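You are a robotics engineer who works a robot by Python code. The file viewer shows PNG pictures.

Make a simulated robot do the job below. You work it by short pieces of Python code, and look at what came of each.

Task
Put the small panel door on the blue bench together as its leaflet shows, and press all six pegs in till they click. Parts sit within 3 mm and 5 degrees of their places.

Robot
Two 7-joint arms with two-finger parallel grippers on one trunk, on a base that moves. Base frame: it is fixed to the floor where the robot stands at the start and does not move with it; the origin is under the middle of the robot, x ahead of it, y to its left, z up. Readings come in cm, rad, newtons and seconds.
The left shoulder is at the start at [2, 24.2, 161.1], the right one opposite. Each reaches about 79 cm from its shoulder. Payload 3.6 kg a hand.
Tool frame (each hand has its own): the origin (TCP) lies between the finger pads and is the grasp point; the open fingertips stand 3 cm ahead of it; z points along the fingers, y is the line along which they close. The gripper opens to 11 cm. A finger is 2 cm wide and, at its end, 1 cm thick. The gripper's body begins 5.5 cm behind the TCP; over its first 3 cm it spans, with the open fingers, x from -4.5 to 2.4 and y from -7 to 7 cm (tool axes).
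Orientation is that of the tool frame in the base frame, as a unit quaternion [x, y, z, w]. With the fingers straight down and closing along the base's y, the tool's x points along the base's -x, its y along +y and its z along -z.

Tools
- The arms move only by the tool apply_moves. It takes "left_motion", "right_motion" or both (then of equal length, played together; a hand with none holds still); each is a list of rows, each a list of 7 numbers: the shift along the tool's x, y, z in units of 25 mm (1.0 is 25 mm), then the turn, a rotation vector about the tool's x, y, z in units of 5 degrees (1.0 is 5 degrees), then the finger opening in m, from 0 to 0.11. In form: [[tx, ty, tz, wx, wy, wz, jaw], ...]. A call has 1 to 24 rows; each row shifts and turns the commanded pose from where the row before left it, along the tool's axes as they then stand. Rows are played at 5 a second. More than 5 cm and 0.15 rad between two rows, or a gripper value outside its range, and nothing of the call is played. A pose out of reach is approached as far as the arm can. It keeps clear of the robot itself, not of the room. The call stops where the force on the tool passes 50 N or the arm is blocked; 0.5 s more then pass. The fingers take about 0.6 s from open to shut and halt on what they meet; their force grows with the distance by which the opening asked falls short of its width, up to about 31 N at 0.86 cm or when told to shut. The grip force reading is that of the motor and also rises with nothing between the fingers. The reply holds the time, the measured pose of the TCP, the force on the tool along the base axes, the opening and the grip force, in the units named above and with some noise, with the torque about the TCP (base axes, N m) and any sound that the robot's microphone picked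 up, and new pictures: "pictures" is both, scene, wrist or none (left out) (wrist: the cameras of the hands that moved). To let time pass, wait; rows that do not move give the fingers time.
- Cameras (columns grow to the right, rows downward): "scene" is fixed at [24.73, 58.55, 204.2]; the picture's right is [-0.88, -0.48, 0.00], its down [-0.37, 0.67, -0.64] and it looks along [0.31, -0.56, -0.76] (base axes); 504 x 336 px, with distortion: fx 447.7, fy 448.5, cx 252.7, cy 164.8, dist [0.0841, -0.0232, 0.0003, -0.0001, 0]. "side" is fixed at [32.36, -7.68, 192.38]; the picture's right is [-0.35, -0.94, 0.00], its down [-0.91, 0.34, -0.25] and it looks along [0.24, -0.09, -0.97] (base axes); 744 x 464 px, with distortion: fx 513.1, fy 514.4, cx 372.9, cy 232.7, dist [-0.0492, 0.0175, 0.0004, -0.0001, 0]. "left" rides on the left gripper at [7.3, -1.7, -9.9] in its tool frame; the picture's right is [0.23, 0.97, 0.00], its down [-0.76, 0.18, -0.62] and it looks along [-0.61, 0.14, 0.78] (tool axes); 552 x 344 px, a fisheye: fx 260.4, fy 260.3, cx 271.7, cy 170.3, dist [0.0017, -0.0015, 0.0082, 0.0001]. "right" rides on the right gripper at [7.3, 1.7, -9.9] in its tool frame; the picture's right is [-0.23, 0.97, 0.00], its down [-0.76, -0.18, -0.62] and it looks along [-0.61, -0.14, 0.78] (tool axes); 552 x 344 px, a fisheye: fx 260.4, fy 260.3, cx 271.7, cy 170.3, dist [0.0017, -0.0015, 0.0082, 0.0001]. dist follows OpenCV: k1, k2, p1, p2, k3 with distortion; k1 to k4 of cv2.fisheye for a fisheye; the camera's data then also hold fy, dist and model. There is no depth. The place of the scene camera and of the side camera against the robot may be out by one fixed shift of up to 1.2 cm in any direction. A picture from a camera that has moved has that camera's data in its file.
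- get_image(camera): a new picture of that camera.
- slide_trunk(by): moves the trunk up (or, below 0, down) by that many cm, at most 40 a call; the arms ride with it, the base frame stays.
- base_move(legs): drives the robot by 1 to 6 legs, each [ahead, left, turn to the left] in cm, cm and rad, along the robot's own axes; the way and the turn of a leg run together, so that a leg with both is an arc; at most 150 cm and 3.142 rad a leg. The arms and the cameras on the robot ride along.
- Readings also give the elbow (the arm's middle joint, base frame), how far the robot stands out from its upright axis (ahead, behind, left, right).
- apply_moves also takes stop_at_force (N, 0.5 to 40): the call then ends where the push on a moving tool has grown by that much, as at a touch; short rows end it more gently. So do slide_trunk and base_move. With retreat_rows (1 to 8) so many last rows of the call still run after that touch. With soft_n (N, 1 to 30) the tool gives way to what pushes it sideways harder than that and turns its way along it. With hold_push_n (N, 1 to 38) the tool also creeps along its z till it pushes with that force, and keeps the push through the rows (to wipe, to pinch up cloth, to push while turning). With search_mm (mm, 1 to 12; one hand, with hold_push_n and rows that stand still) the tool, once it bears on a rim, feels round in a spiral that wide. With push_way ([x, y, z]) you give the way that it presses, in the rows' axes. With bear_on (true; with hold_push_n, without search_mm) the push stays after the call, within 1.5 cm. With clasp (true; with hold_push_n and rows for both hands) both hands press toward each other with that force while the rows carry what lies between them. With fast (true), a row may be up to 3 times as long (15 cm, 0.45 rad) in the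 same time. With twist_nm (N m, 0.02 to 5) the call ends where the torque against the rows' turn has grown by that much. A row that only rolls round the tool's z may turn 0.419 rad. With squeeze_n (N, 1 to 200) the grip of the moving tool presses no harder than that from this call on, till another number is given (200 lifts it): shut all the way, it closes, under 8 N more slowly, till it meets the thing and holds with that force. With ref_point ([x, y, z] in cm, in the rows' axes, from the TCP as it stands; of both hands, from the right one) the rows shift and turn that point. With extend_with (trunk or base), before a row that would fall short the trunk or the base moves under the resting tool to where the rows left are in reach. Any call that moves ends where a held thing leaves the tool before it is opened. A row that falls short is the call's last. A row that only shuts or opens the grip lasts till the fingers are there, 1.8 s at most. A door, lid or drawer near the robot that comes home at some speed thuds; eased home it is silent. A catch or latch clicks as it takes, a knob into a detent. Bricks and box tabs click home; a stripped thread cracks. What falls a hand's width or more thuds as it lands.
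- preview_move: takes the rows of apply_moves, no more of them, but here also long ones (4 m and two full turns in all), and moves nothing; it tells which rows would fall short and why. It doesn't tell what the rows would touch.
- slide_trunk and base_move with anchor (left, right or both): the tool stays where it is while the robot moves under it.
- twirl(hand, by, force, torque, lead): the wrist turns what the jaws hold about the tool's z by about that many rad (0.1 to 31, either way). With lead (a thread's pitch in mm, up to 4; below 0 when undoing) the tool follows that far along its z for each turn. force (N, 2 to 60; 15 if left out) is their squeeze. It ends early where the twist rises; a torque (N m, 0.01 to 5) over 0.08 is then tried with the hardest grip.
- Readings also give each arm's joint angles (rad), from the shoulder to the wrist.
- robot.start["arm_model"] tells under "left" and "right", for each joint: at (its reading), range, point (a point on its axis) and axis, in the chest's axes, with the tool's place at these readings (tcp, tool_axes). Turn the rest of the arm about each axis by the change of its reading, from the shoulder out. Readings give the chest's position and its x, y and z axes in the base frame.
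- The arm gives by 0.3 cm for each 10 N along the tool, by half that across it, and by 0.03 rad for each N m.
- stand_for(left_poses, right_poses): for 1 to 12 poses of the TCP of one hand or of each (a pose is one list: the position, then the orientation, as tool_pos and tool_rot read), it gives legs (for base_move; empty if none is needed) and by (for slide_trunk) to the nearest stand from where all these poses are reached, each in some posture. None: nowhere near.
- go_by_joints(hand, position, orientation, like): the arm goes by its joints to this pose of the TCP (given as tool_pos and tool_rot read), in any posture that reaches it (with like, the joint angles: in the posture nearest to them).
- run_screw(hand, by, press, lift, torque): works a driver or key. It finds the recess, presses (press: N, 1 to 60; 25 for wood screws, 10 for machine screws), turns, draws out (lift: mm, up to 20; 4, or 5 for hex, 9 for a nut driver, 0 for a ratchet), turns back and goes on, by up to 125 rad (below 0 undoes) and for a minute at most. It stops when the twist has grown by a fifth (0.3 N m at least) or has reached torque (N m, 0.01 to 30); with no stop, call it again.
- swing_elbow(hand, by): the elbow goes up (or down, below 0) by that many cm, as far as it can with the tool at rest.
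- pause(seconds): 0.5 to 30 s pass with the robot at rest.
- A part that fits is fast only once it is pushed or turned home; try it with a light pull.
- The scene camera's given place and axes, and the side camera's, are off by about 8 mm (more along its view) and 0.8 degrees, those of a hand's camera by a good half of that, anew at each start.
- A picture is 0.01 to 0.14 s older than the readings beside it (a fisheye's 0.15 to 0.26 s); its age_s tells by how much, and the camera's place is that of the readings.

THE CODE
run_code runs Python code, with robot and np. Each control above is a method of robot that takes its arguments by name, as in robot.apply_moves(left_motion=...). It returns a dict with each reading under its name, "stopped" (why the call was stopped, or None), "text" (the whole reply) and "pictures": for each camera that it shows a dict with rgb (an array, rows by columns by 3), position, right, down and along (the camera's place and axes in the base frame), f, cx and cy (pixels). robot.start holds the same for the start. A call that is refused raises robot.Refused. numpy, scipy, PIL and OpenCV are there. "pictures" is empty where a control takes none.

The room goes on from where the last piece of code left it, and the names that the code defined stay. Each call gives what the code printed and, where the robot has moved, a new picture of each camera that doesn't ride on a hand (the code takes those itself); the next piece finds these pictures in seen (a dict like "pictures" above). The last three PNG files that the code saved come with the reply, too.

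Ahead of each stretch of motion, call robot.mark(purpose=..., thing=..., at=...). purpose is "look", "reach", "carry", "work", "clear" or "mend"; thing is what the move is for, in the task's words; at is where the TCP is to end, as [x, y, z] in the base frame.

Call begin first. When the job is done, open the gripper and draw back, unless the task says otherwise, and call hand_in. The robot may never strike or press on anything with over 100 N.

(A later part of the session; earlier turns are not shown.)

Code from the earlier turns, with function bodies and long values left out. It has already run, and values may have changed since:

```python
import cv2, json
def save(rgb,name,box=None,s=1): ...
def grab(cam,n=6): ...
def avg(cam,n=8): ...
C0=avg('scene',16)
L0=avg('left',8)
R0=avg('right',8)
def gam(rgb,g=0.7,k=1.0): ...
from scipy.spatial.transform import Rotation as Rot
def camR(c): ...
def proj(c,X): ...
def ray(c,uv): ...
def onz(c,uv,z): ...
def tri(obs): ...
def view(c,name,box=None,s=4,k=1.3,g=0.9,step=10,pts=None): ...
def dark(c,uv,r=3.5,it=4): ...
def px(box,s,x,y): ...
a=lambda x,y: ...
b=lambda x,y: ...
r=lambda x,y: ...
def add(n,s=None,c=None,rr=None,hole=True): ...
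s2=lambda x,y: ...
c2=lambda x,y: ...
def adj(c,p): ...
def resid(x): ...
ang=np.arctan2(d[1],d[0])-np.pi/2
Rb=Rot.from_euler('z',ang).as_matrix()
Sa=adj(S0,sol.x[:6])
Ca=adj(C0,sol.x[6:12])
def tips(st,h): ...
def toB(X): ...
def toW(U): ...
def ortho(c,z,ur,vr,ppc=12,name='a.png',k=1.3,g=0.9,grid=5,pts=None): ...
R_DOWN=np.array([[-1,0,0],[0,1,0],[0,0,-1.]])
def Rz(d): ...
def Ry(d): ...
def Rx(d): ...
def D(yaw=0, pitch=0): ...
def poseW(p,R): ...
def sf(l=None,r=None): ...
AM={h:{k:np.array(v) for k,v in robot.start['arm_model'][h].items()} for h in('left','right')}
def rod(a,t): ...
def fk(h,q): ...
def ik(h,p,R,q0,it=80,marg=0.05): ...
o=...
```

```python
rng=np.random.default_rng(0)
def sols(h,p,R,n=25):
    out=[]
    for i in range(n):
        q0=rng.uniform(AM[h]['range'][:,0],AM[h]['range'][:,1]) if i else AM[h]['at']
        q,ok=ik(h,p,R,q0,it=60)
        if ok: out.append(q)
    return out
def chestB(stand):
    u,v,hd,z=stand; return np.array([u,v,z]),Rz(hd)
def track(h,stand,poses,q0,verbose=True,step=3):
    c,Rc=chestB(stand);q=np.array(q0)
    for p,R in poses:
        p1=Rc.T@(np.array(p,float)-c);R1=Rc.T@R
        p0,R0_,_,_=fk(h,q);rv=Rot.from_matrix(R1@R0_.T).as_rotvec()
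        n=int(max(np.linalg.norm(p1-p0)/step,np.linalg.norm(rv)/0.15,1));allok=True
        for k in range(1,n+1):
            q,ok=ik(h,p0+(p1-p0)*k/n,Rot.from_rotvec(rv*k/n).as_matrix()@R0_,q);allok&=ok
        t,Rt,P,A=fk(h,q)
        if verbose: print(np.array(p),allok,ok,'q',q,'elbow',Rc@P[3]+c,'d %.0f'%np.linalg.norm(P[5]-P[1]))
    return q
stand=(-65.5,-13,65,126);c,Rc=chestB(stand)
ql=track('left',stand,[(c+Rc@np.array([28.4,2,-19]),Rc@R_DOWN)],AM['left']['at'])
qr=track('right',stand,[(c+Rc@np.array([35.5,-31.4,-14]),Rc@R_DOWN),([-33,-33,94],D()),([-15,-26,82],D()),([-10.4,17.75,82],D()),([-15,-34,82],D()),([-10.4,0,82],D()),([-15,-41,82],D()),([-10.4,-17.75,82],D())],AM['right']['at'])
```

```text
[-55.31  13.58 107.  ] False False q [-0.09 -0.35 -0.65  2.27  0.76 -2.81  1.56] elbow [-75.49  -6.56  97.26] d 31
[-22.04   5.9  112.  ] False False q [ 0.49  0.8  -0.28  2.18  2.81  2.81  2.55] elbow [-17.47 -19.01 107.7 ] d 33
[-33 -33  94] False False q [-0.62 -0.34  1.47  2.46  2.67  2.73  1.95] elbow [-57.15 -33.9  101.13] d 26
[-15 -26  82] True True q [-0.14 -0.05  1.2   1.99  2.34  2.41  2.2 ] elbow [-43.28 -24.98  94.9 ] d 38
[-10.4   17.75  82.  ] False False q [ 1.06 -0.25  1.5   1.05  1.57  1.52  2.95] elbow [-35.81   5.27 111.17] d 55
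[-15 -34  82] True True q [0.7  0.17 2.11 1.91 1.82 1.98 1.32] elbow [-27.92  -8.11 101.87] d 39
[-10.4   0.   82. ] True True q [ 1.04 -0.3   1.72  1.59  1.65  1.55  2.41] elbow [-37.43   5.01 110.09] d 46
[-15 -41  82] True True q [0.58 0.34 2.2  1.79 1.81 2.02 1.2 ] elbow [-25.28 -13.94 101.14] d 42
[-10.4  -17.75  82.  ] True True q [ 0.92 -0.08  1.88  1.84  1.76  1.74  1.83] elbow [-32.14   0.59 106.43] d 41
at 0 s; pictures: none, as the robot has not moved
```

```python
def ik(h,p,R,q0,it=60,marg=0.03,ns=12):
    q=np.array(q0,float);rg=AM[h]['range'];lo,hi=rg[:,0]+marg,rg[:,1]-marg
    for k in range(it):
        t,Rt,P,A=fk(h,q)
        e=np.r_[(p-t)/30,Rot.from_matrix(R@Rt.T).as_rotvec()]
        if np.linalg.norm(e)<1e-3 and k>=ns: return q,True
        J=np.r_[np.cross(A,t-P).T/30,A.T]
        Ji=J.T@np.linalg.inv(J@J.T+0.002*np.eye(6))
        dq=Ji@e
        if k<ns:
            g=np.exp(-(q-rg[:,0])/0.3)-np.exp(-(rg[:,1]-q)/0.3)
            nv=np.linalg.svd(J)[2][-1]
            dq+=nv*np.clip(0.15*(nv@g),-0.03,0.03)
        blk=((q<=lo)&(dq<0))|((q>=hi)&(dq>0))
        if blk.any():
            J[:,blk]=0;dq=J.T@np.linalg.solve(J@J.T+0.002*np.eye(6),e)
        dq*=min(1,0.4/max(1e-9,np.abs(dq).max()))
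        q=np.clip(q+dq,lo,hi)
    return q,False
for stand in [(-65.5,-13,65,126),(-65.5,-8,50,123)]:
    c,Rc=chestB(stand);print(stand)
    ql=track('left',stand,[(c+Rc@np.array([28.4,2,-31]),Rc@R_DOWN),(c+Rc@np.array([28.4,2,-19]),Rc@R_DOWN)],AM['left']['at'])
    qr=track('right',stand,[(c+Rc@np.array([35.5,-31.4,-26]),Rc@R_DOWN),([-33,-33,94],D()),([-15,-26,82],D()),([-10.4,17.75,82],D()),([-15,-34,82],D()),([-10.4,0,82],D()),([-15,-41,82],D()),([-10.4,-17.75,82],D())],AM['right']['at'])
```

```text
(-65.5, -13, 65, 126)
[-55.31  13.58  95.  ] True True q [ 0.96  0.29 -1.4   2.03  1.85 -2.26  2.44] elbow [-81.53  24.76 108.92] d 37
[-55.31  13.58 107.  ] True True q [ 1.61  0.3  -1.6   2.12  2.18 -1.86  2.41] elbow [-79.47  29.49 127.02] d 35
[-22.04   5.9  100.  ] False False q [ 0.38  0.77 -0.3   2.1   2.83  2.83  2.52] elbow [-18.86 -20.27 105.81] d 35
[-33 -33  94] False False q [-0.63 -0.35  1.46  2.48  2.68  2.71  1.98] elbow [-57.5  -33.96 101.37] d 25
[-15 -26  82] True True q [-0.07 -0.08  1.26  1.99  2.26  2.42  2.11] elbow [-43.09 -22.87  94.73] d 38
[-10.4   17.75  82.  ] False False q [ 0.96 -0.26  1.29  1.01  1.68  1.63  2.97] elbow [-36.74   4.24 109.1 ] d 55
[-15 -34  82] True True q [ 0.02 -0.02  1.58  1.91  2.2   2.42  1.77] elbow [-40.51 -21.81  94.78] d 39
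[-10.4   0.   82. ] True True q [ 0.65 -0.25  1.2   1.59  1.81  1.97  2.49] elbow [-39.29  -1.64 101.98] d 46
[-15 -41  82] True True q [0.37 0.22 2.05 1.79 1.91 2.22 1.3 ] elbow [-30.24 -16.61  97.71] d 42
[-10.4  -17.75  82.  ] True True q [ 0.93 -0.07  1.89  1.84  1.76  1.73  1.83] elbow [-31.98   0.7  106.65] d 41
(-65.5, -8, 50, 123)
[-48.78  15.04  92.  ] True True q [ 0.96  0.29 -1.4   2.03  1.85 -2.26  2.44] elbow [-71.21  32.62 105.92] d 37
[-48.78  15.04 104.  ] True True q [ 1.61  0.3  -1.6   2.12  2.18 -1.86  2.41] elbow [-68.    36.66 124.02] d 35
[-18.63  -0.99  97.  ] False False q [ 0.38  0.77 -0.3   2.1   2.83  2.83  2.52] elbow [-22.33 -27.09 102.81] d 35
[-33 -33  94] False False q [-0.79  0.07  1.2   2.48  2.79  2.83  2.17] elbow [-55.63 -41.37 100.45] d 25
[-15 -26  82] True True q [-0.17  0.15  0.85  1.97  2.35  2.57  2.23] elbow [-42.55 -28.98  92.64] d 38
[-10.4   17.75  82.  ] False False q [ 0.96 -0.37  1.07  0.94  1.67  1.72  2.97] elbow [-36.24   3.19 107.03] d 56
[-15 -34  82] True True q [-0.14  0.15  1.12  1.9   2.31  2.57  1.94] elbow [-42.27 -29.    92.67] d 40
[-10.4   0.   82. ] True True q [ 0.43 -0.1   0.55  1.54  1.95  2.35  2.57] elbow [-37.29  -9.3   95.66] d 47
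[-15 -41  82] True True q [-0.04  0.19  1.37  1.78  2.2   2.56  1.64] elbow [-39.63 -28.11  92.9 ] d 42
[-10.4  -17.75  82.  ] True True q [ 0.49 -0.16  1.17  1.8   1.76  2.31  1.91] elbow [-37.36  -8.42  96.07] d 42
at 0 s; pictures: none, as the robot has not moved
```

```python
Z={h:fk(h,np.zeros(7)) for h in AM}
def wrap(a): return (a+np.pi)%(2*np.pi)-np.pi
def sp1(w,p,q):
    p=p-w*(w@p);q=q-w*(w@q);return np.arctan2(w@np.cross(p,q),p@q)
def sp2(w1,w2,p,q):  # R1 R2 p = q
    c=w1@w2;al=(c*(w2@p)-w1@q)/(c*c-1);be=(c*(w1@q)-w2@p)/(c*c-1);x=np.cross(w1,w2)
    g2=(p@p-al*al-be*be-2*al*be*c)/(x@x)
    if g2<0: return []
    out=[]
    for s in(1,-1):
        z=al*w1+be*w2+s*np.sqrt(g2)*x;out.append((sp1(w1,z,q),sp1(w2,p,z)))
    return out
def three(A,R):
    out=[]
    for a1,a2 in sp2(A[0],A[1],A[2],R@A[2]):
        M=(rod(A[0],a1)@rod(A[1],a2)).T@R;x=np.array([1.,0,0]);out.append((a1,a2,sp1(A[2],x,M@x)))
    return out
def aik(h,p,R,sw):
    t0,R0_,P0,A0=Z[h];S=P0[1];Rw=R@R0_.T;W=p+Rw@(P0[5]-t0);d=np.linalg.norm(W-S)
    e1=P0[3]-S;e2=P0[5]-P0[3];l1,l2=np.linalg.norm(e1),np.linalg.norm(e2)
    cc=(d*d-l1*l1-l2*l2)/(2*l1*l2)
    if abs(cc)>1: return []
    q4=np.arccos(cc)+np.arccos(e1@e2/l1/l2)
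    w0=e1+rod(A0[3],q4)@e2;n0=w0/np.linalg.norm(w0);b0=e1-n0*(n0@e1);b0/=np.linalg.norm(b0)
    n=(W-S)/d;dn=np.array([0,0,-1.]);b1=dn-n*(n@dn);b1/=np.linalg.norm(b1)
    b1=rod(n,np.radians(sw)*(1 if h=='left' else -1))@b1
    Rs=np.c_[n,b1,np.cross(n,b1)]@np.c_[n0,b0,np.cross(n0,b0)].T
    out=[]
    for s in three(A0[:3],Rs):
        for w in three(A0[4:],(Rs@rod(A0[3],q4)).T@Rw):
            q=np.r_[s,q4,w];rg=AM[h]['range'];m=min((q-rg[:,0]).min(),(rg[:,1]-q).min())
            if m>0.03: out.append((q,m,S+Rs@e1))
    return out
def fam(h,stand,poses,sws=(-30,0,20,40,60,80)):
    c,Rc=chestB(stand) if len(stand)==4 else stand
    for p,R in poses:
        pc=Rc.T@(np.array(p,float)-c);Rr=Rc.T@R
        s='%-22s d%3.0f '%(np.round(p,1),np.linalg.norm(pc-19*Rr[:,2]-Z[h][2][1]))
        for br in(1,-1):
            s+=' | %+d '%br
            for sw in sws:
                o=[x for x in aik(h,pc,Rr,sw) if x[0][5]*br>0 and x[0][1]<1.57]
                s+=('%4.1f,%4.1f,%4.1f; '%tuple(o[0][0][4:]) if o else '      --      ; ')
        print(s)
rails=[([-28,-33,94],D()),([-15,-26,82],D()),([-15,-41,82],D()),([-12,17.75,82],D()),([-12,0,82],D()),([-12,-17.75,82],D())]
for stand in [(-65.5,-13,65,126),(-65.5,-8,50,123),(-65.5,-5,40,118)]:
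    print(stand);fam('right',stand,rails,(-20,10,40,70))
```

```text
(-65.5, -13, 65, 126)
[-28 -33  94]          d 23  | +1       --      ;       --      ;       --      ;       --      ;  | -1       --      ;       --      ;       --      ;       --      ; 
[-15 -26  82]          d 38  | +1  2.0, 2.3, 1.8;  2.4, 2.4, 2.2;       --      ;       --      ;  | -1  0.6,-2.3, 0.4;  1.1,-2.4, 0.9;  1.3,-2.2, 1.2;  1.3,-1.8, 1.3; 
[-15 -41  82]          d 42  | +1  2.0, 2.3, 1.4;  2.4, 2.4, 1.8;       --      ; -2.8, 1.7, 2.9;  | -1  0.6,-2.3,-0.1;  1.0,-2.4, 0.4;  1.3,-2.1, 0.7;  1.4,-1.7, 0.8; 
[-12.   17.8  82. ]    d 56  | +1       --      ;  2.7, 2.0,-2.8;       --      ; -2.6, 1.6,-2.2;  | -1  0.3,-1.9, 1.4;  0.8,-2.0, 1.6;  1.2,-1.8, 1.8;  1.5,-1.6, 1.9; 
[-12   0  82]          d 45  | +1  2.0, 2.3, 2.7;       --      ;       --      ; -2.8, 1.7,-2.2;  | -1  0.5,-2.3, 1.2;  1.0,-2.3, 1.6;  1.3,-2.1, 1.8;  1.4,-1.7, 1.9; 
[-12.  -17.8  82. ]    d 40  | +1  2.0, 2.3, 2.1;  2.4, 2.4, 2.5;       --      ;       --      ;  | -1  0.6,-2.3, 0.7;  1.1,-2.4, 1.2;  1.3,-2.1, 1.4;  1.4,-1.7, 1.6; 
(-65.5, -8, 50, 123)
[-28 -33  94]          d 23  | +1       --      ;       --      ;       --      ;       --      ;  | -1       --      ;       --      ;       --      ;       --      ; 
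[-15 -26  82]          d 38  | +1  1.8, 2.5, 1.7;  2.2, 2.6, 2.1;       --      ;       --      ;  | -1  0.7,-2.5, 0.6;  1.2,-2.6, 1.1;  1.4,-2.3, 1.3;  1.5,-1.8, 1.4; 
[-15 -41  82]          d 42  | +1  1.9, 2.5, 1.3;  2.3, 2.5, 1.7;       --      ; -2.8, 1.8, 2.9;  | -1  0.6,-2.5, 0.1;  1.2,-2.5, 0.6;  1.4,-2.2, 0.8;  1.5,-1.8, 0.9; 
[-12.   17.8  82. ]    d 57  | +1       --      ;  2.6, 2.0,-2.9;       --      ; -2.5, 1.6,-2.3;  | -1  0.3,-2.0, 1.4;  0.8,-2.0, 1.6;  1.2,-1.9, 1.8;  1.6,-1.6, 1.8; 
[-12   0  82]          d 46  | +1  1.9, 2.4, 2.6;  2.4, 2.4, 2.9;       --      ; -2.7, 1.8,-2.3;  | -1  0.6,-2.4, 1.2;  1.1,-2.4, 1.7;  1.4,-2.2, 1.9;  1.5,-1.8, 1.9; 
[-12.  -17.8  82. ]    d 41  | +1  1.8, 2.5, 2.0;  2.3, 2.6, 2.4;       --      ; -2.8, 1.8,-2.7;  | -1  0.7,-2.5, 0.8;  1.2,-2.6, 1.3;  1.4,-2.3, 1.5;  1.5,-1.8, 1.6; 
(-65.5, -5, 40, 118)
[-28 -33  94]          d 24  | +1       --      ;       --      ;       --      ;       --      ;  | -1       --      ;       --      ;       --      ;       --      ; 
[-15 -26  82]          d 38  | +1       --      ;       --      ;  2.8, 2.5, 2.7; -2.8, 2.0,-2.9;  | -1       --      ;       --      ;  1.7,-2.5, 1.5;  1.6,-2.0, 1.5; 
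[-15 -41  82]          d 42  | +1  1.5, 2.8, 1.1;       --      ;       --      ; -2.7, 1.9, 2.9;  | -1  0.9,-2.8, 0.4;       --      ;  1.6,-2.5, 1.0;  1.7,-1.9, 1.0; 
[-12.   17.8  82. ]    d 57  | +1       --      ;  2.6, 2.1,-3.0;       --      ; -2.5, 1.7,-2.4;  | -1  0.4,-2.1, 1.4;  0.9,-2.1, 1.6;  1.3,-2.0, 1.8;  1.7,-1.7, 1.8; 
[-12   0  82]          d 46  | +1  1.7, 2.6, 2.3;  2.2, 2.7, 2.7;       --      ; -2.7, 1.9,-2.4;  | -1  0.7,-2.6, 1.4;  1.3,-2.7, 1.9;  1.6,-2.4, 2.0;  1.7,-1.9, 1.9; 
[-12.  -17.8  82. ]    d 40  | +1       --      ;       --      ;       --      ; -2.8, 1.9,-2.8;  | -1       --      ;       --      ;  1.6,-2.5, 1.7;  1.7,-1.9, 1.7;
at 0 s; pictures: none, as the robot has not moved
```

```python
ST=dict(robot.start)
def upd(o):
    global ST
    if 'right_tool_pos' in o: ST=o
    return o
def cur(h='right',st=None):
    st=st or ST
    return toB(st[h+'_tool_pos']),Rb.T@Rot.from_quat(st[h+'_tool_rot']).as_matrix()
def eul(R): # yaw,pitch,roll relative to hand down
    e=Rot.from_matrix(R@R_DOWN.T).as_euler('ZYX',degrees=True);return np.array([e[0],-e[1],e[2]])
def basepose():
    x,y,hd=ST['robot x, y, heading'];p=toB([x,y,0]);return np.array([p[0],p[1],np.degrees(hd-ang)])
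def chestnow():
    return toB(ST['chest position']),Rb.T@np.array(ST['chest axes']).T
def rep(h='right'):
    p,R=cur(h)
    ex={k:ST[k] for k in ST if k not in robot.start}
    print('t',ST['time'],'p',p,'ypr',eul(R),'F',np.array(ST[h+'_contact_force'])@Rb,'T',np.array(ST[h+'_ft_torque'])@Rb,'open',ST[h+'_opening'],'grip',ST[h+'_grasp_force'],'| stopped:',ST['stopped'],ex)
    print('    q',np.array(ST[h+'_joint angles']),'elbow',toB(ST[h+'_elbow']),'base',basepose(),'chest',toB(ST['chest position']))
def rows_for(start,way,step=3.0,astep=0.12):
    p0,R0=start;rows=[];j0=None
    for w in way:
        p1,R1,j=np.array(w[0],float),w[1],w[2];sp=w[3] if len(w)>3 else step
        rv=Rot.from_matrix(R0.T@R1).as_rotvec()
        n=int(max(np.ceil(np.linalg.norm(p1-p0)/sp-1e-6),np.ceil(np.linalg.norm(rv)/astep),1))
        for k in range(n):
            Rk=R0@Rot.from_rotvec(rv*k/n).as_matrix()
            rows.append([float(x) for x in list(Rk.T@(p1-p0)/n/2.5)+list(np.degrees(rv)/n/5)+[j/100]])
        p0,R0=p1,R1
    return rows
print('cable',toB(onz(Sa,[(262,395),(258,370),(250,430)],0)))
print('base front',toB(onz(Sa,[(415,397),(460,445)],25)), 'bench foot',toB(onz(Sa,[(437,318),(200,312)],0)))
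Rt=Rz(-55)@R_DOWN
for sw in (20,30,45,60): print(sw,[(x[0],round(x[1],2),x[2]) for x in aik('right',np.array([20,-48,-30.]),Rt,sw)])
qg=[x for x in aik('right',np.array([20,-48,-30.]),Rt,55) if x[0][5]<0][0][0]
for s in np.linspace(0,1,9):
    q=AM['right']['at']*(1-s)+qg*s;t,R_,P_,A_=fk('right',q);print(t+[0,0,161],toB(t+[0,0,161]))
pl=toB([12,30,104]);rl=rows_for(cur('left'),[(toB([22,22,105]),cur('left')[1],11),(pl,cur('left')[1],11)])
print(robot.preview_move(left_motion=rl)['text'])
```

```text
cable [[-61.31  17.43   0.  ]
 [-52.6   19.46   0.  ]
 [-73.35  20.98   0.  ]]
base front [[-59.76 -35.97  25.  ]
 [-73.71 -49.68  25.  ]] bench foot [[-32.9  -45.97   0.  ]
 [-31.97  42.85   0.  ]]
20 []
30 []
45 []
60 [(array([-0.61,  0.79,  0.7 ,  2.22,  1.93, -2.4 ,  1.94]), np.float64(0.29), array([ -8.03, -47.58, -18.24])), (array([ 2.53,  2.35, -2.44,  2.22,  1.93, -2.4 ,  1.94]), np.float64(0.12), array([ -8.03, -47.58, -18.24]))]
[ 35.56 -31.38 111.86] [-38.39 -45.76 111.86]
[ 37.53 -45.93 115.95] [-31.21 -58.57 115.95]
[ 39.99 -54.45 125.92] [-25.8  -65.58 125.92]
[ 42.13 -54.65 136.71] [-23.74 -64.99 136.71]
[ 42.62 -48.27 143.16] [-25.62 -58.88 143.16]
[ 40.13 -40.27 142.82] [-30.87 -52.35 142.82]
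[ 34.36 -36.2  137.4 ] [-37.74 -50.68 137.4 ]
[ 26.7  -39.15 131.74] [-43.77 -56.24 131.74]
[ 19.99 -47.99 131.  ] [-46.77 -66.93 131.  ]
every row is in reach
at 0 s; pictures: scene, side
```

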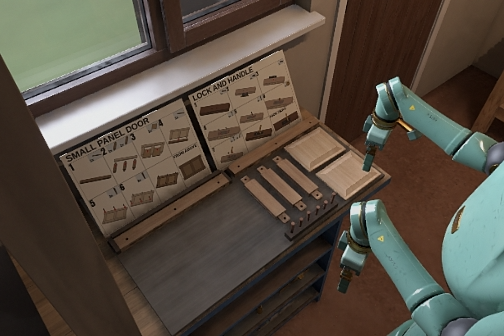

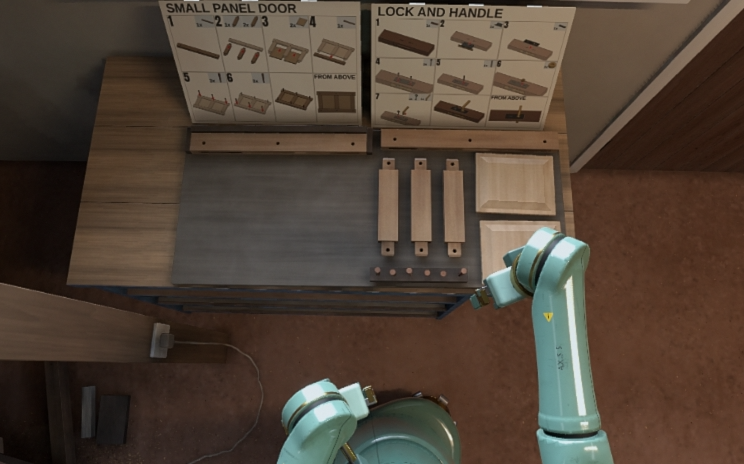

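```python
robot.mark(purpose='clear',thing='idle left hand, clear of the bench and the post',at=[12,30,104])
upd(robot.apply_moves(left_motion=rl));rep('left')
tgt=np.array([15,-54,-30.]);Rt=Rz(-58)@R_DOWN
qg=[x for x in aik('right',tgt,Rt,58) if x[0][5]<0 and x[0][1]<1.57][0][0];print(qg)
robot.mark(purpose='reach',thing='rail of the door',at=[15,-54,131])
upd(robot.go_by_joints(hand='right',position=[15,-54,131],orientation=list(Rot.from_matrix(Rt).as_quat()),like=list(qg)));rep()
if ST['right_tool_pos'][2]>130 and ST['stopped'] is None:
    robot.mark(purpose='reach',thing='rail of the door',at=[15,-54,93])
    upd(robot.slide_trunk(by=-38));print(ST['text'])
```

```text
t 3.1 p [-82.8    2.44 104.23] ypr [21.55 -0.    0.  ] F [-0.41 -0.05  0.2 ] T [-0.02  0.02  0.01] open 11.0 grip 0.0 | stopped: None {"left joints allow a turn about the tool's z of": [5.236, -2.443]}
    q [-0.56  0.67 -0.41  1.9   0.67 -1.31  0.96] elbow [-107.24    6.74  138.67] base [-82.95 -29.7   21.44] chest [-82.98 -29.53 161.1 ]
[-0.71  0.67  0.94  2.12  1.93 -2.42  1.72]
t 8.3 p [-49.17 -74.27 131.01] ypr [-36.5    0.04   0.16] F [ 0.15  1.24 -0.7 ] T [-0.01  0.02  0.02] open 10.99 grip 0.0 | stopped: None {}
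    q [-0.79  0.71  0.95  2.13  1.89 -2.29  1.67] elbow [-77.58 -77.26 144.35] base [-82.95 -29.7   21.44] chest [-83.01 -29.59 161.04]
time: 13.5
left_tool_pos: [12.02, 29.85, 66.13]
left_tool_rot: [0.0, 1.0, 0.0, 0.0]
left_contact_force: [0.4, -0.7, 0.9]
left_ft_torque: [-0.03, 0.0, 0.0]
left_opening: 11.0
left_grasp_force: 0.1
left_joint angles: [-0.59, 0.646, -0.346, 1.943, 0.592, -1.248, 0.916]
left_elbow: [-8.36, 42.07, 101.61]
right_tool_pos: [15.01, -53.98, 92.94]
right_tool_rot: [0.485, 0.874, -0.002, -0.001]
right_contact_force: [-0.4, -0.7, -0.8]
right_ft_torque: [0.01, -0.01, 0.02]
right_opening: 10.99
right_grasp_force: 0.1
right_joint angles: [-1.157, 0.782, 1.086, 2.178, 1.798, -1.791, 1.459]
right_elbow: [-12.94, -47.91, 115.51]
trunk travel left (down, up): [-34.4, 41.9]
robot x, y, heading: [0.02, -0.08, -0.002]
stands out: [25.0, 27.0, 49.8, 59.7]
chest position: [3.88, -0.05, 123.08]
chest axes: [[0.9939, 0.0, -0.1104], [0.0, 1.0, 0.0001], [0.1104, -0.0001, 0.9939]]
at 14 s; pictures: scene, side
```

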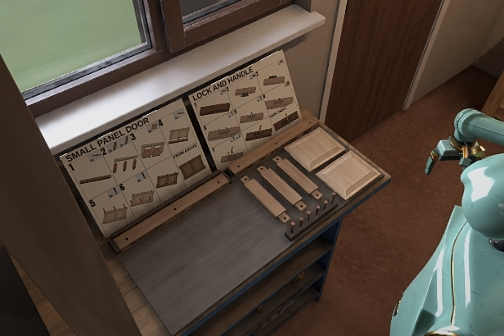

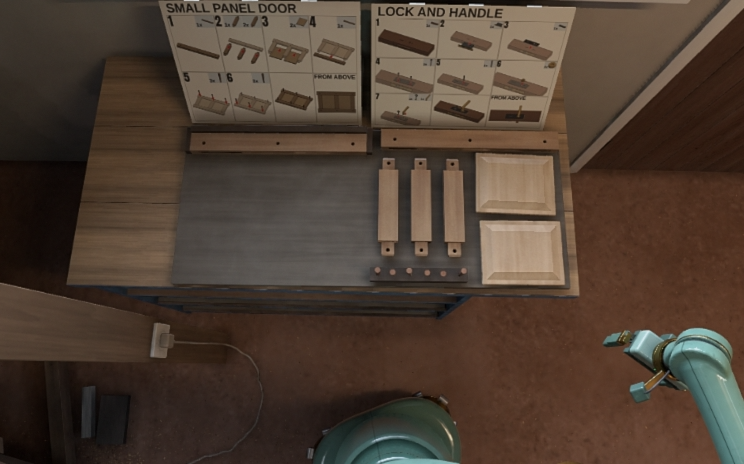

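```python
VIEWS={}
def shot(name,cam='right',n=6):
    c=avg(cam,n);c['tool']=(np.array(ST['right_tool_pos']),np.array(ST['right_tool_rot']));c['open']=ST['right_opening'];VIEWS[name]=c;return c
R0['tool']=(np.array(robot.start['right_tool_pos']),np.array(robot.start['right_tool_rot']));VIEWS['R0']=R0
S1=avg('side',16);C1=avg('scene',16);R1=shot('R1')
print('base outline',toB(onz(Sa,[(447,399),(417,393),(309,450),(325,429)],8))-toB([0,0,0]))
def drive(u,v,hd=None,**kw):
    b=basepose();d=Rz(-b[2])@np.array([u-b[0],v-b[1],0]);th=0 if hd is None else np.radians(hd-b[2])
    if abs(th)>1e-3:
        M=np.array([[np.sin(th),-(1-np.cos(th))],[1-np.cos(th),np.sin(th)]])/th;d=np.linalg.solve(M,d[:2])
    return upd(robot.base_move(legs=[[float(d[0]),float(d[1]),float(th)]],**kw))
robot.mark(purpose='reach',thing='rail of the door',at=list(toW([-32,-54.5,93])))
drive(-65.5,-10);rep()
R2=shot('R2')
view(R1,'a.png',None,2.6,k=1,step=20);view(R2,'b.png',None,2.6,k=1,step=20)
```

```text
base outline [[ 21.8  -18.48   8.  ]
 [ 23.66  -8.19   8.  ]
 [  4.61  28.28   8.  ]
 [ 11.43  23.11   8.  ]]
t 16.3 p [-30.64 -53.96  92.98] ypr [-36.34  -0.06   0.1 ] F [-0.46  0.35  0.3 ] T [ 0.    0.02 -0.01] open 10.99 grip 0.1 | stopped: None {}
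    q [-1.15  0.78  1.09  2.18  1.8  -1.79  1.45] elbow [-58.86 -58.86 115.72] base [-64.99  -9.5   21.95] chest [-61.    -7.9  123.14]
at 16 s; pictures: scene, side, a.png, b.png
```

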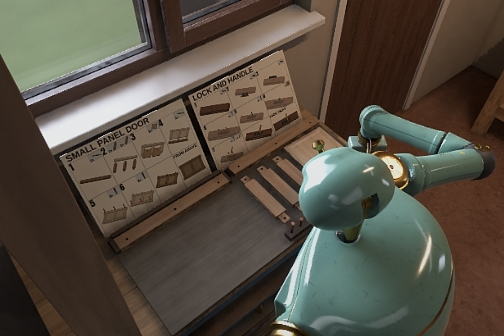

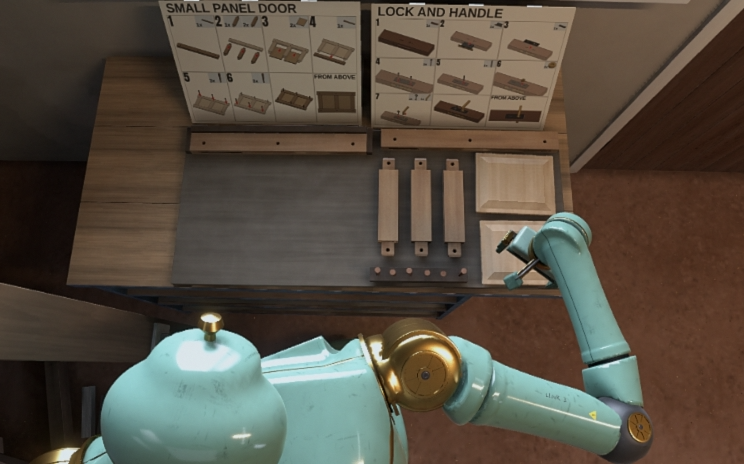

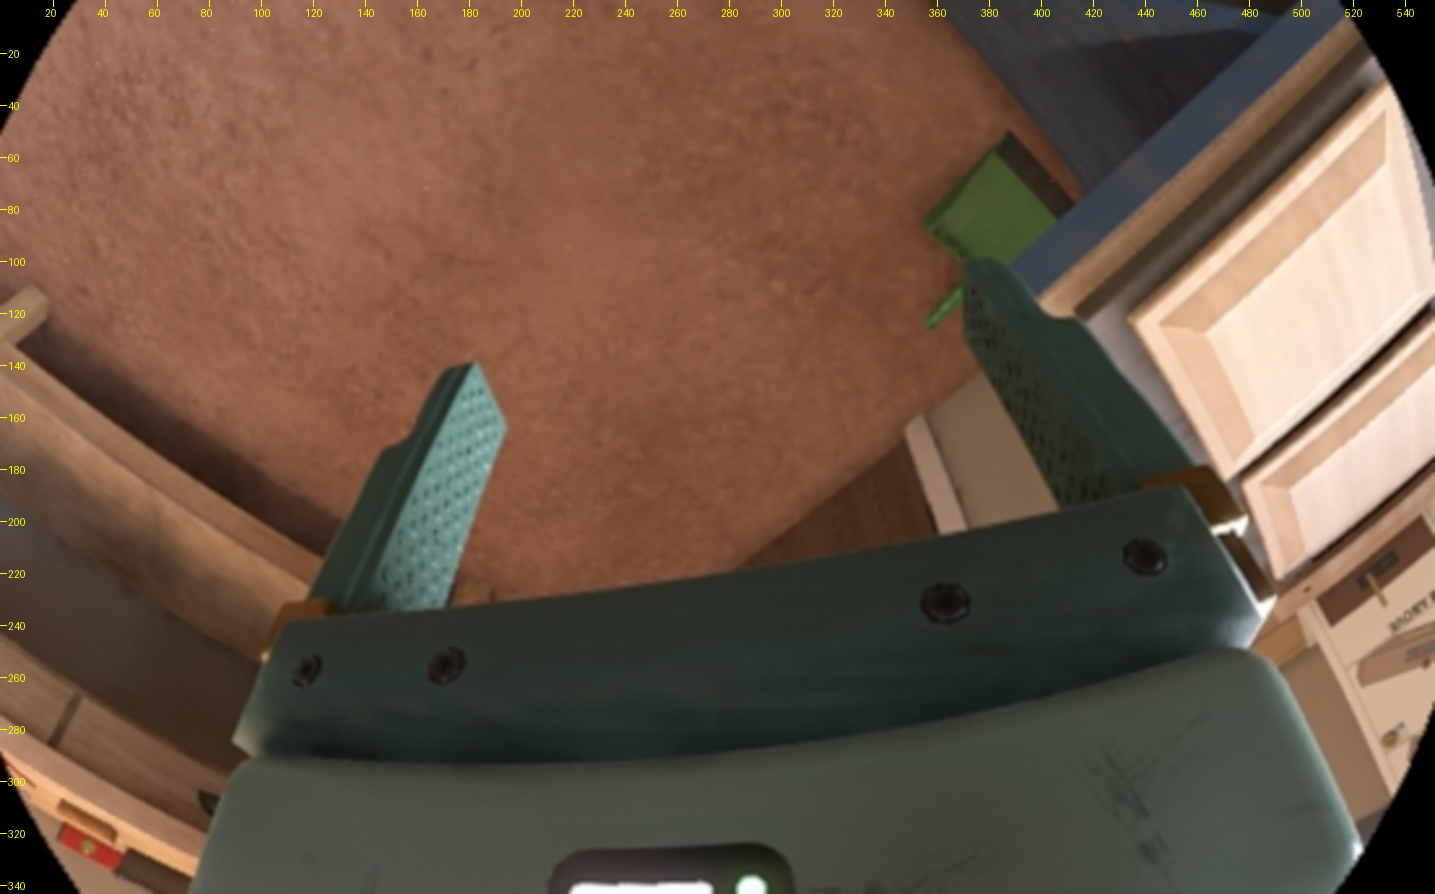

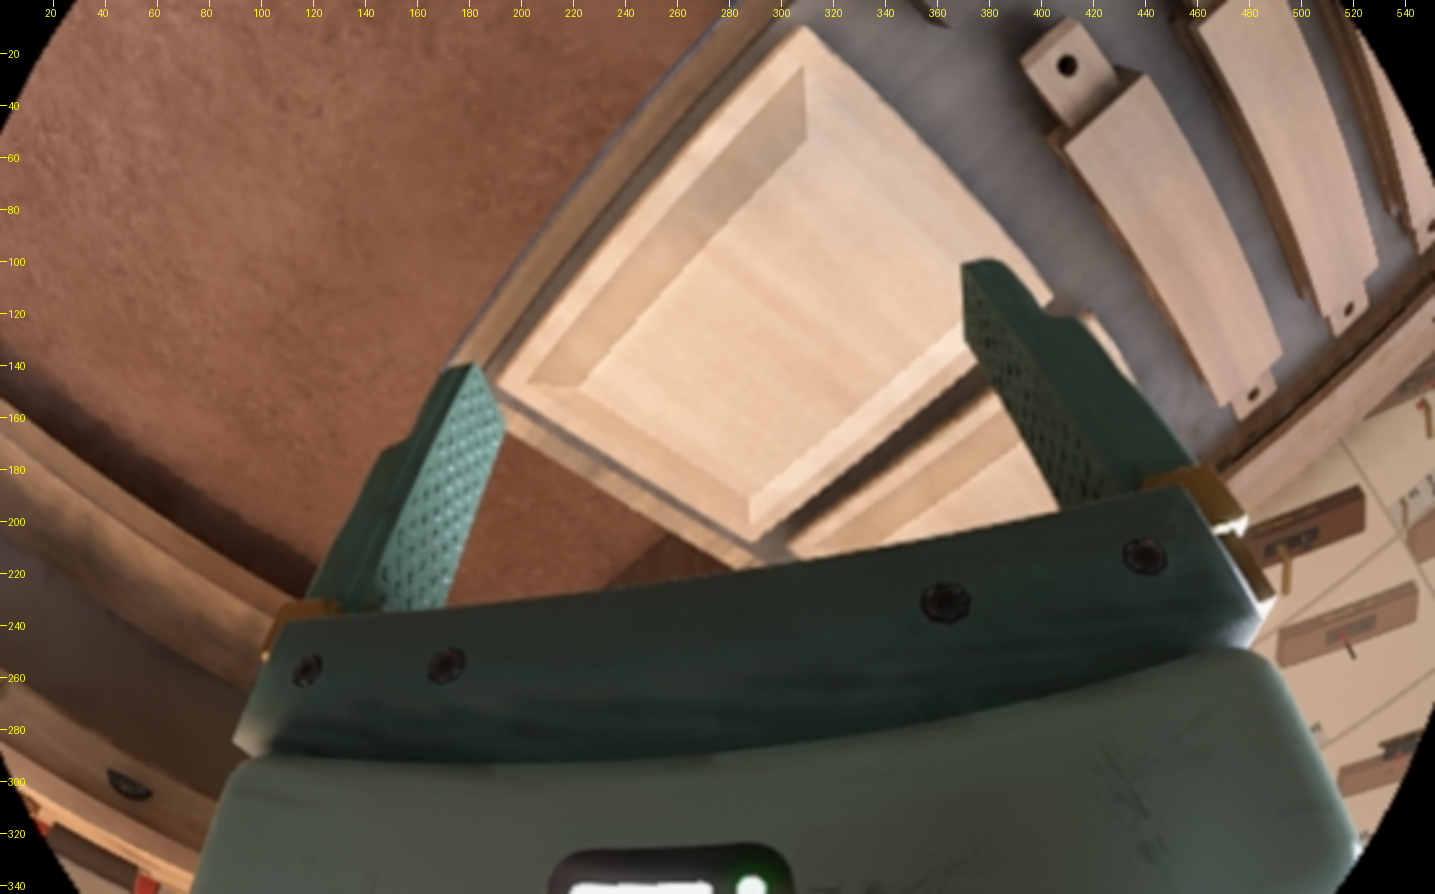

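```python
view(R2,'a.png',(385,0,552,115),8.5,k=1.3,g=0.7)
view(R1,'b.png',(380,10,552,150),7,k=1.2,g=0.7)
print(ST['text'])
```

```text
time: 16.3
left_tool_pos: [36.23, 41.99, 66.04]
left_tool_rot: [-0.003, 1.0, -0.001, 0.001]
left_contact_force: [-0.6, -0.7, 0.5]
left_ft_torque: [-0.01, 0.01, -0.03]
left_opening: 11.0
left_grasp_force: 0.1
left_joint angles: [-0.59, 0.644, -0.346, 1.941, 0.592, -1.246, 0.915]
left_elbow: [15.98, 53.99, 101.78]
right_tool_pos: [39.75, -41.86, 92.98]
right_tool_rot: [0.484, 0.875, 0.001, 0.0]
right_contact_force: [-0.3, 0.5, 0.3]
right_ft_torque: [0.01, 0.02, -0.01]
right_opening: 10.99
right_grasp_force: 0.1
right_joint angles: [-1.154, 0.777, 1.086, 2.176, 1.798, -1.787, 1.45]
right_elbow: [11.71, -36.05, 115.72]
trunk travel left (down, up): [-34.5, 41.8]
robot x, y, heading: [24.14, 12.11, 0.007]
stands out: [25.0, 31.6, 49.8, 59.7]
chest position: [28.44, 12.14, 123.14]
chest axes: [[0.9938, 0.0046, -0.1108], [-0.0046, 1.0, -0.0003], [0.1108, 0.0008, 0.9938]]
at 16 s; pictures: a.png, b.png
```

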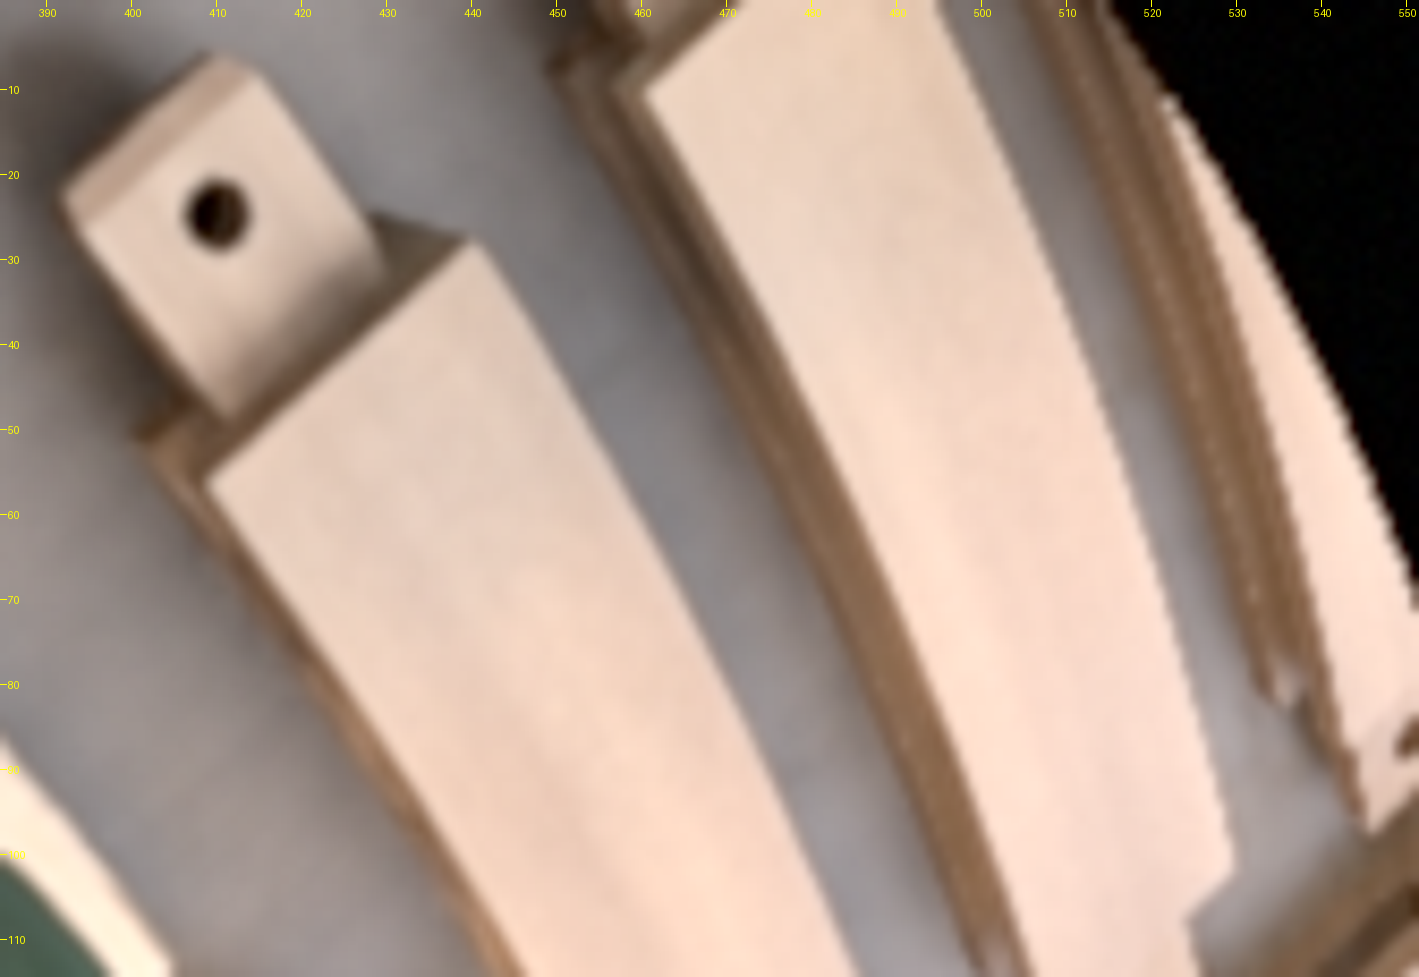

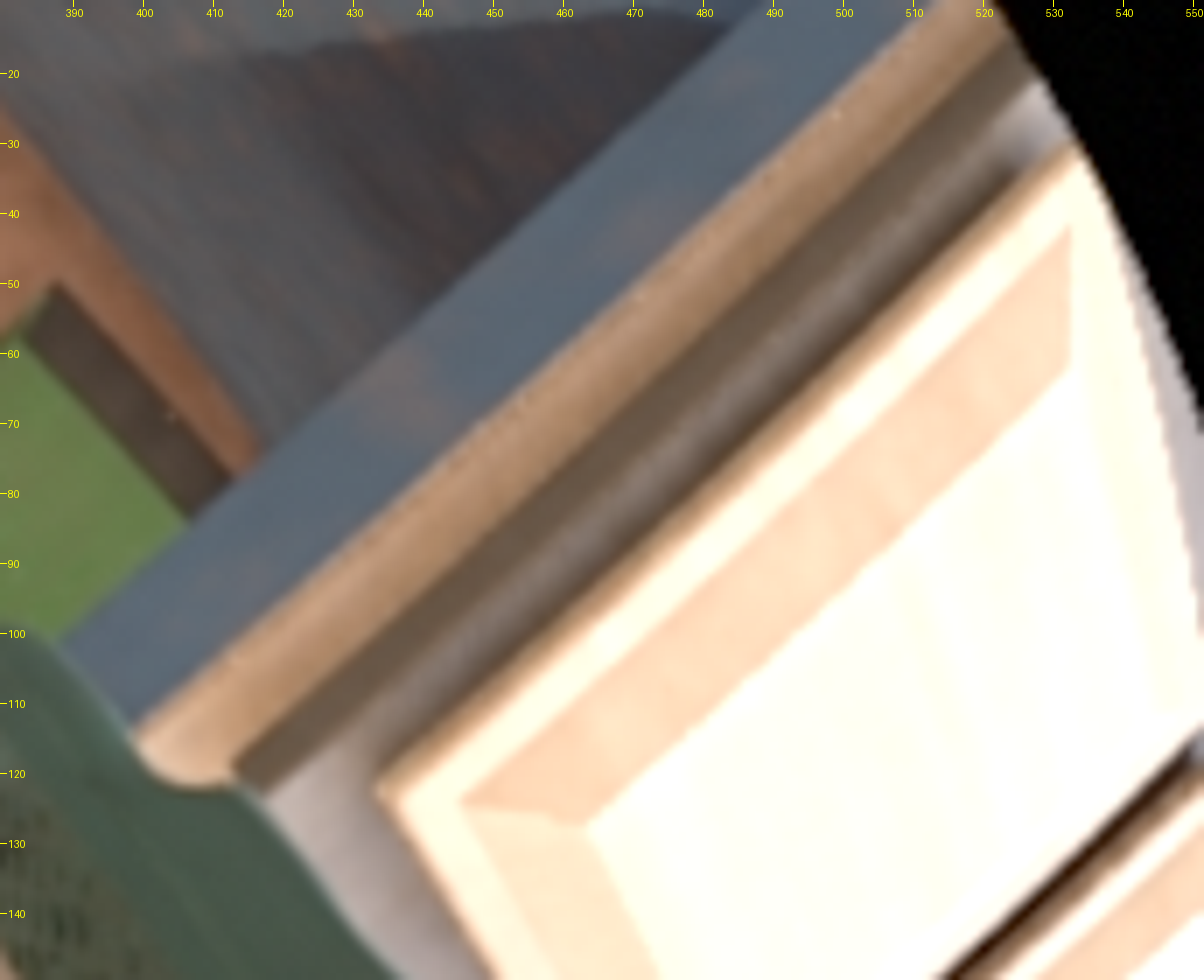

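```python
robot.mark(purpose='reach',thing='rail of the door',at=list(toW([-11.3,-26,93])))
upd(robot.base_move(legs=[[0,0,float(np.radians(57-basepose()[2]))]]));rep()
R3=shot('R3')
view(R3,'a.png',None,2.6,k=1,step=20)
```

```text
t 18.2 p [-11.39 -27.1   92.93] ypr [-1.88 -0.11 -0.02] F [-0.6  1.8  0.1] T [-0.04 -0.01 -0.04] open 10.99 grip 0.2 | stopped: None {}
    q [-1.15  0.78  1.09  2.18  1.8  -1.79  1.45] elbow [-32.19 -47.1  115.4 ] base [-64.61  -9.63  56.1 ] chest [-62.47  -6.15 123.25]
at 18 s; pictures: scene, side, a.png
```

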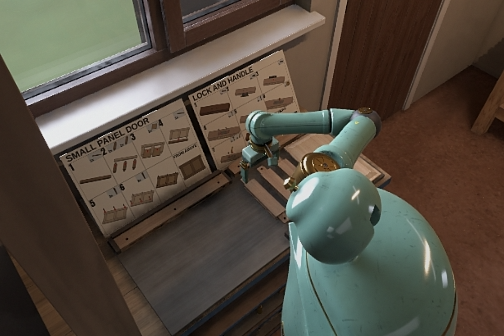

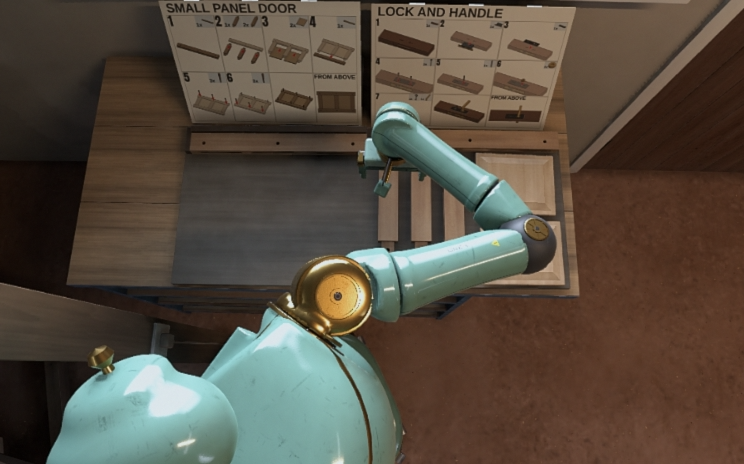

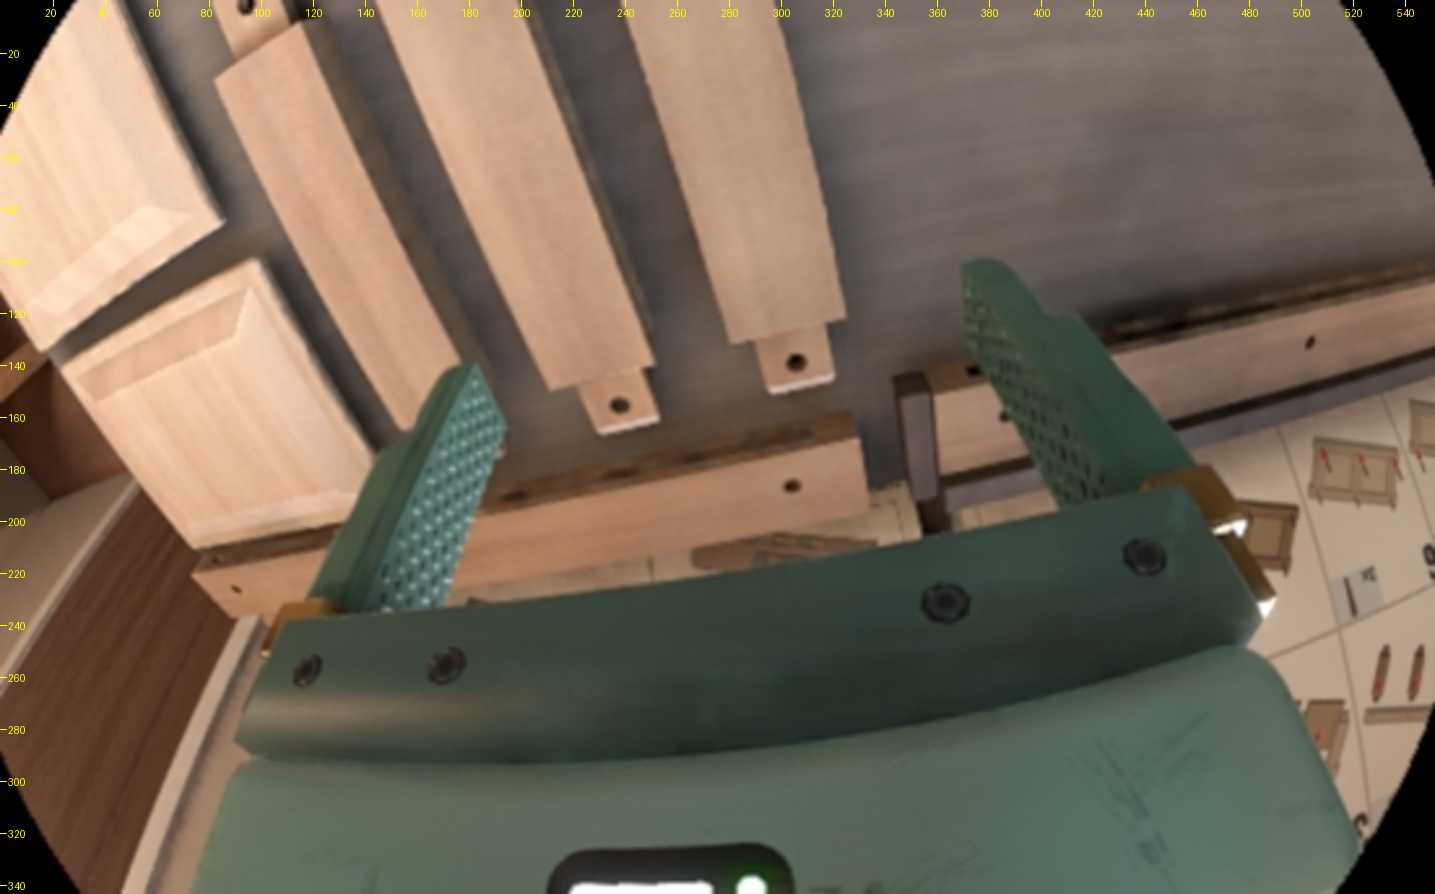

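```python
view(R3,'a.png',(75,0,270,175),6,k=1.6,g=0.7)
def face(c,v,ur=(-28,-2),zr=(77,82.5),ppc=50,k=1.8):
    us=np.arange(ur[0],ur[1],1/ppc);zs=np.arange(zr[1],zr[0],-1/30)
    U,Zz=np.meshgrid(us,zs);m=proj(c,toW(np.c_[U.ravel(),np.full(U.size,v),Zz.ravel()])).reshape(*U.shape,2).astype(np.float32)
    return np.clip(cv2.remap(gam(c['rgb'],0.8,k).astype(np.float32),m[...,0],m[...,1],cv2.INTER_CUBIC),0,255)
save(np.vstack([face(R3,-31.45),face(R3,-38.9),face(R2,-28.5),face(R2,-36),face(R2,-43.4),face(Ca,-24)]),'b.png')
```

```text
at 18 s; pictures: a.png, b.png
```

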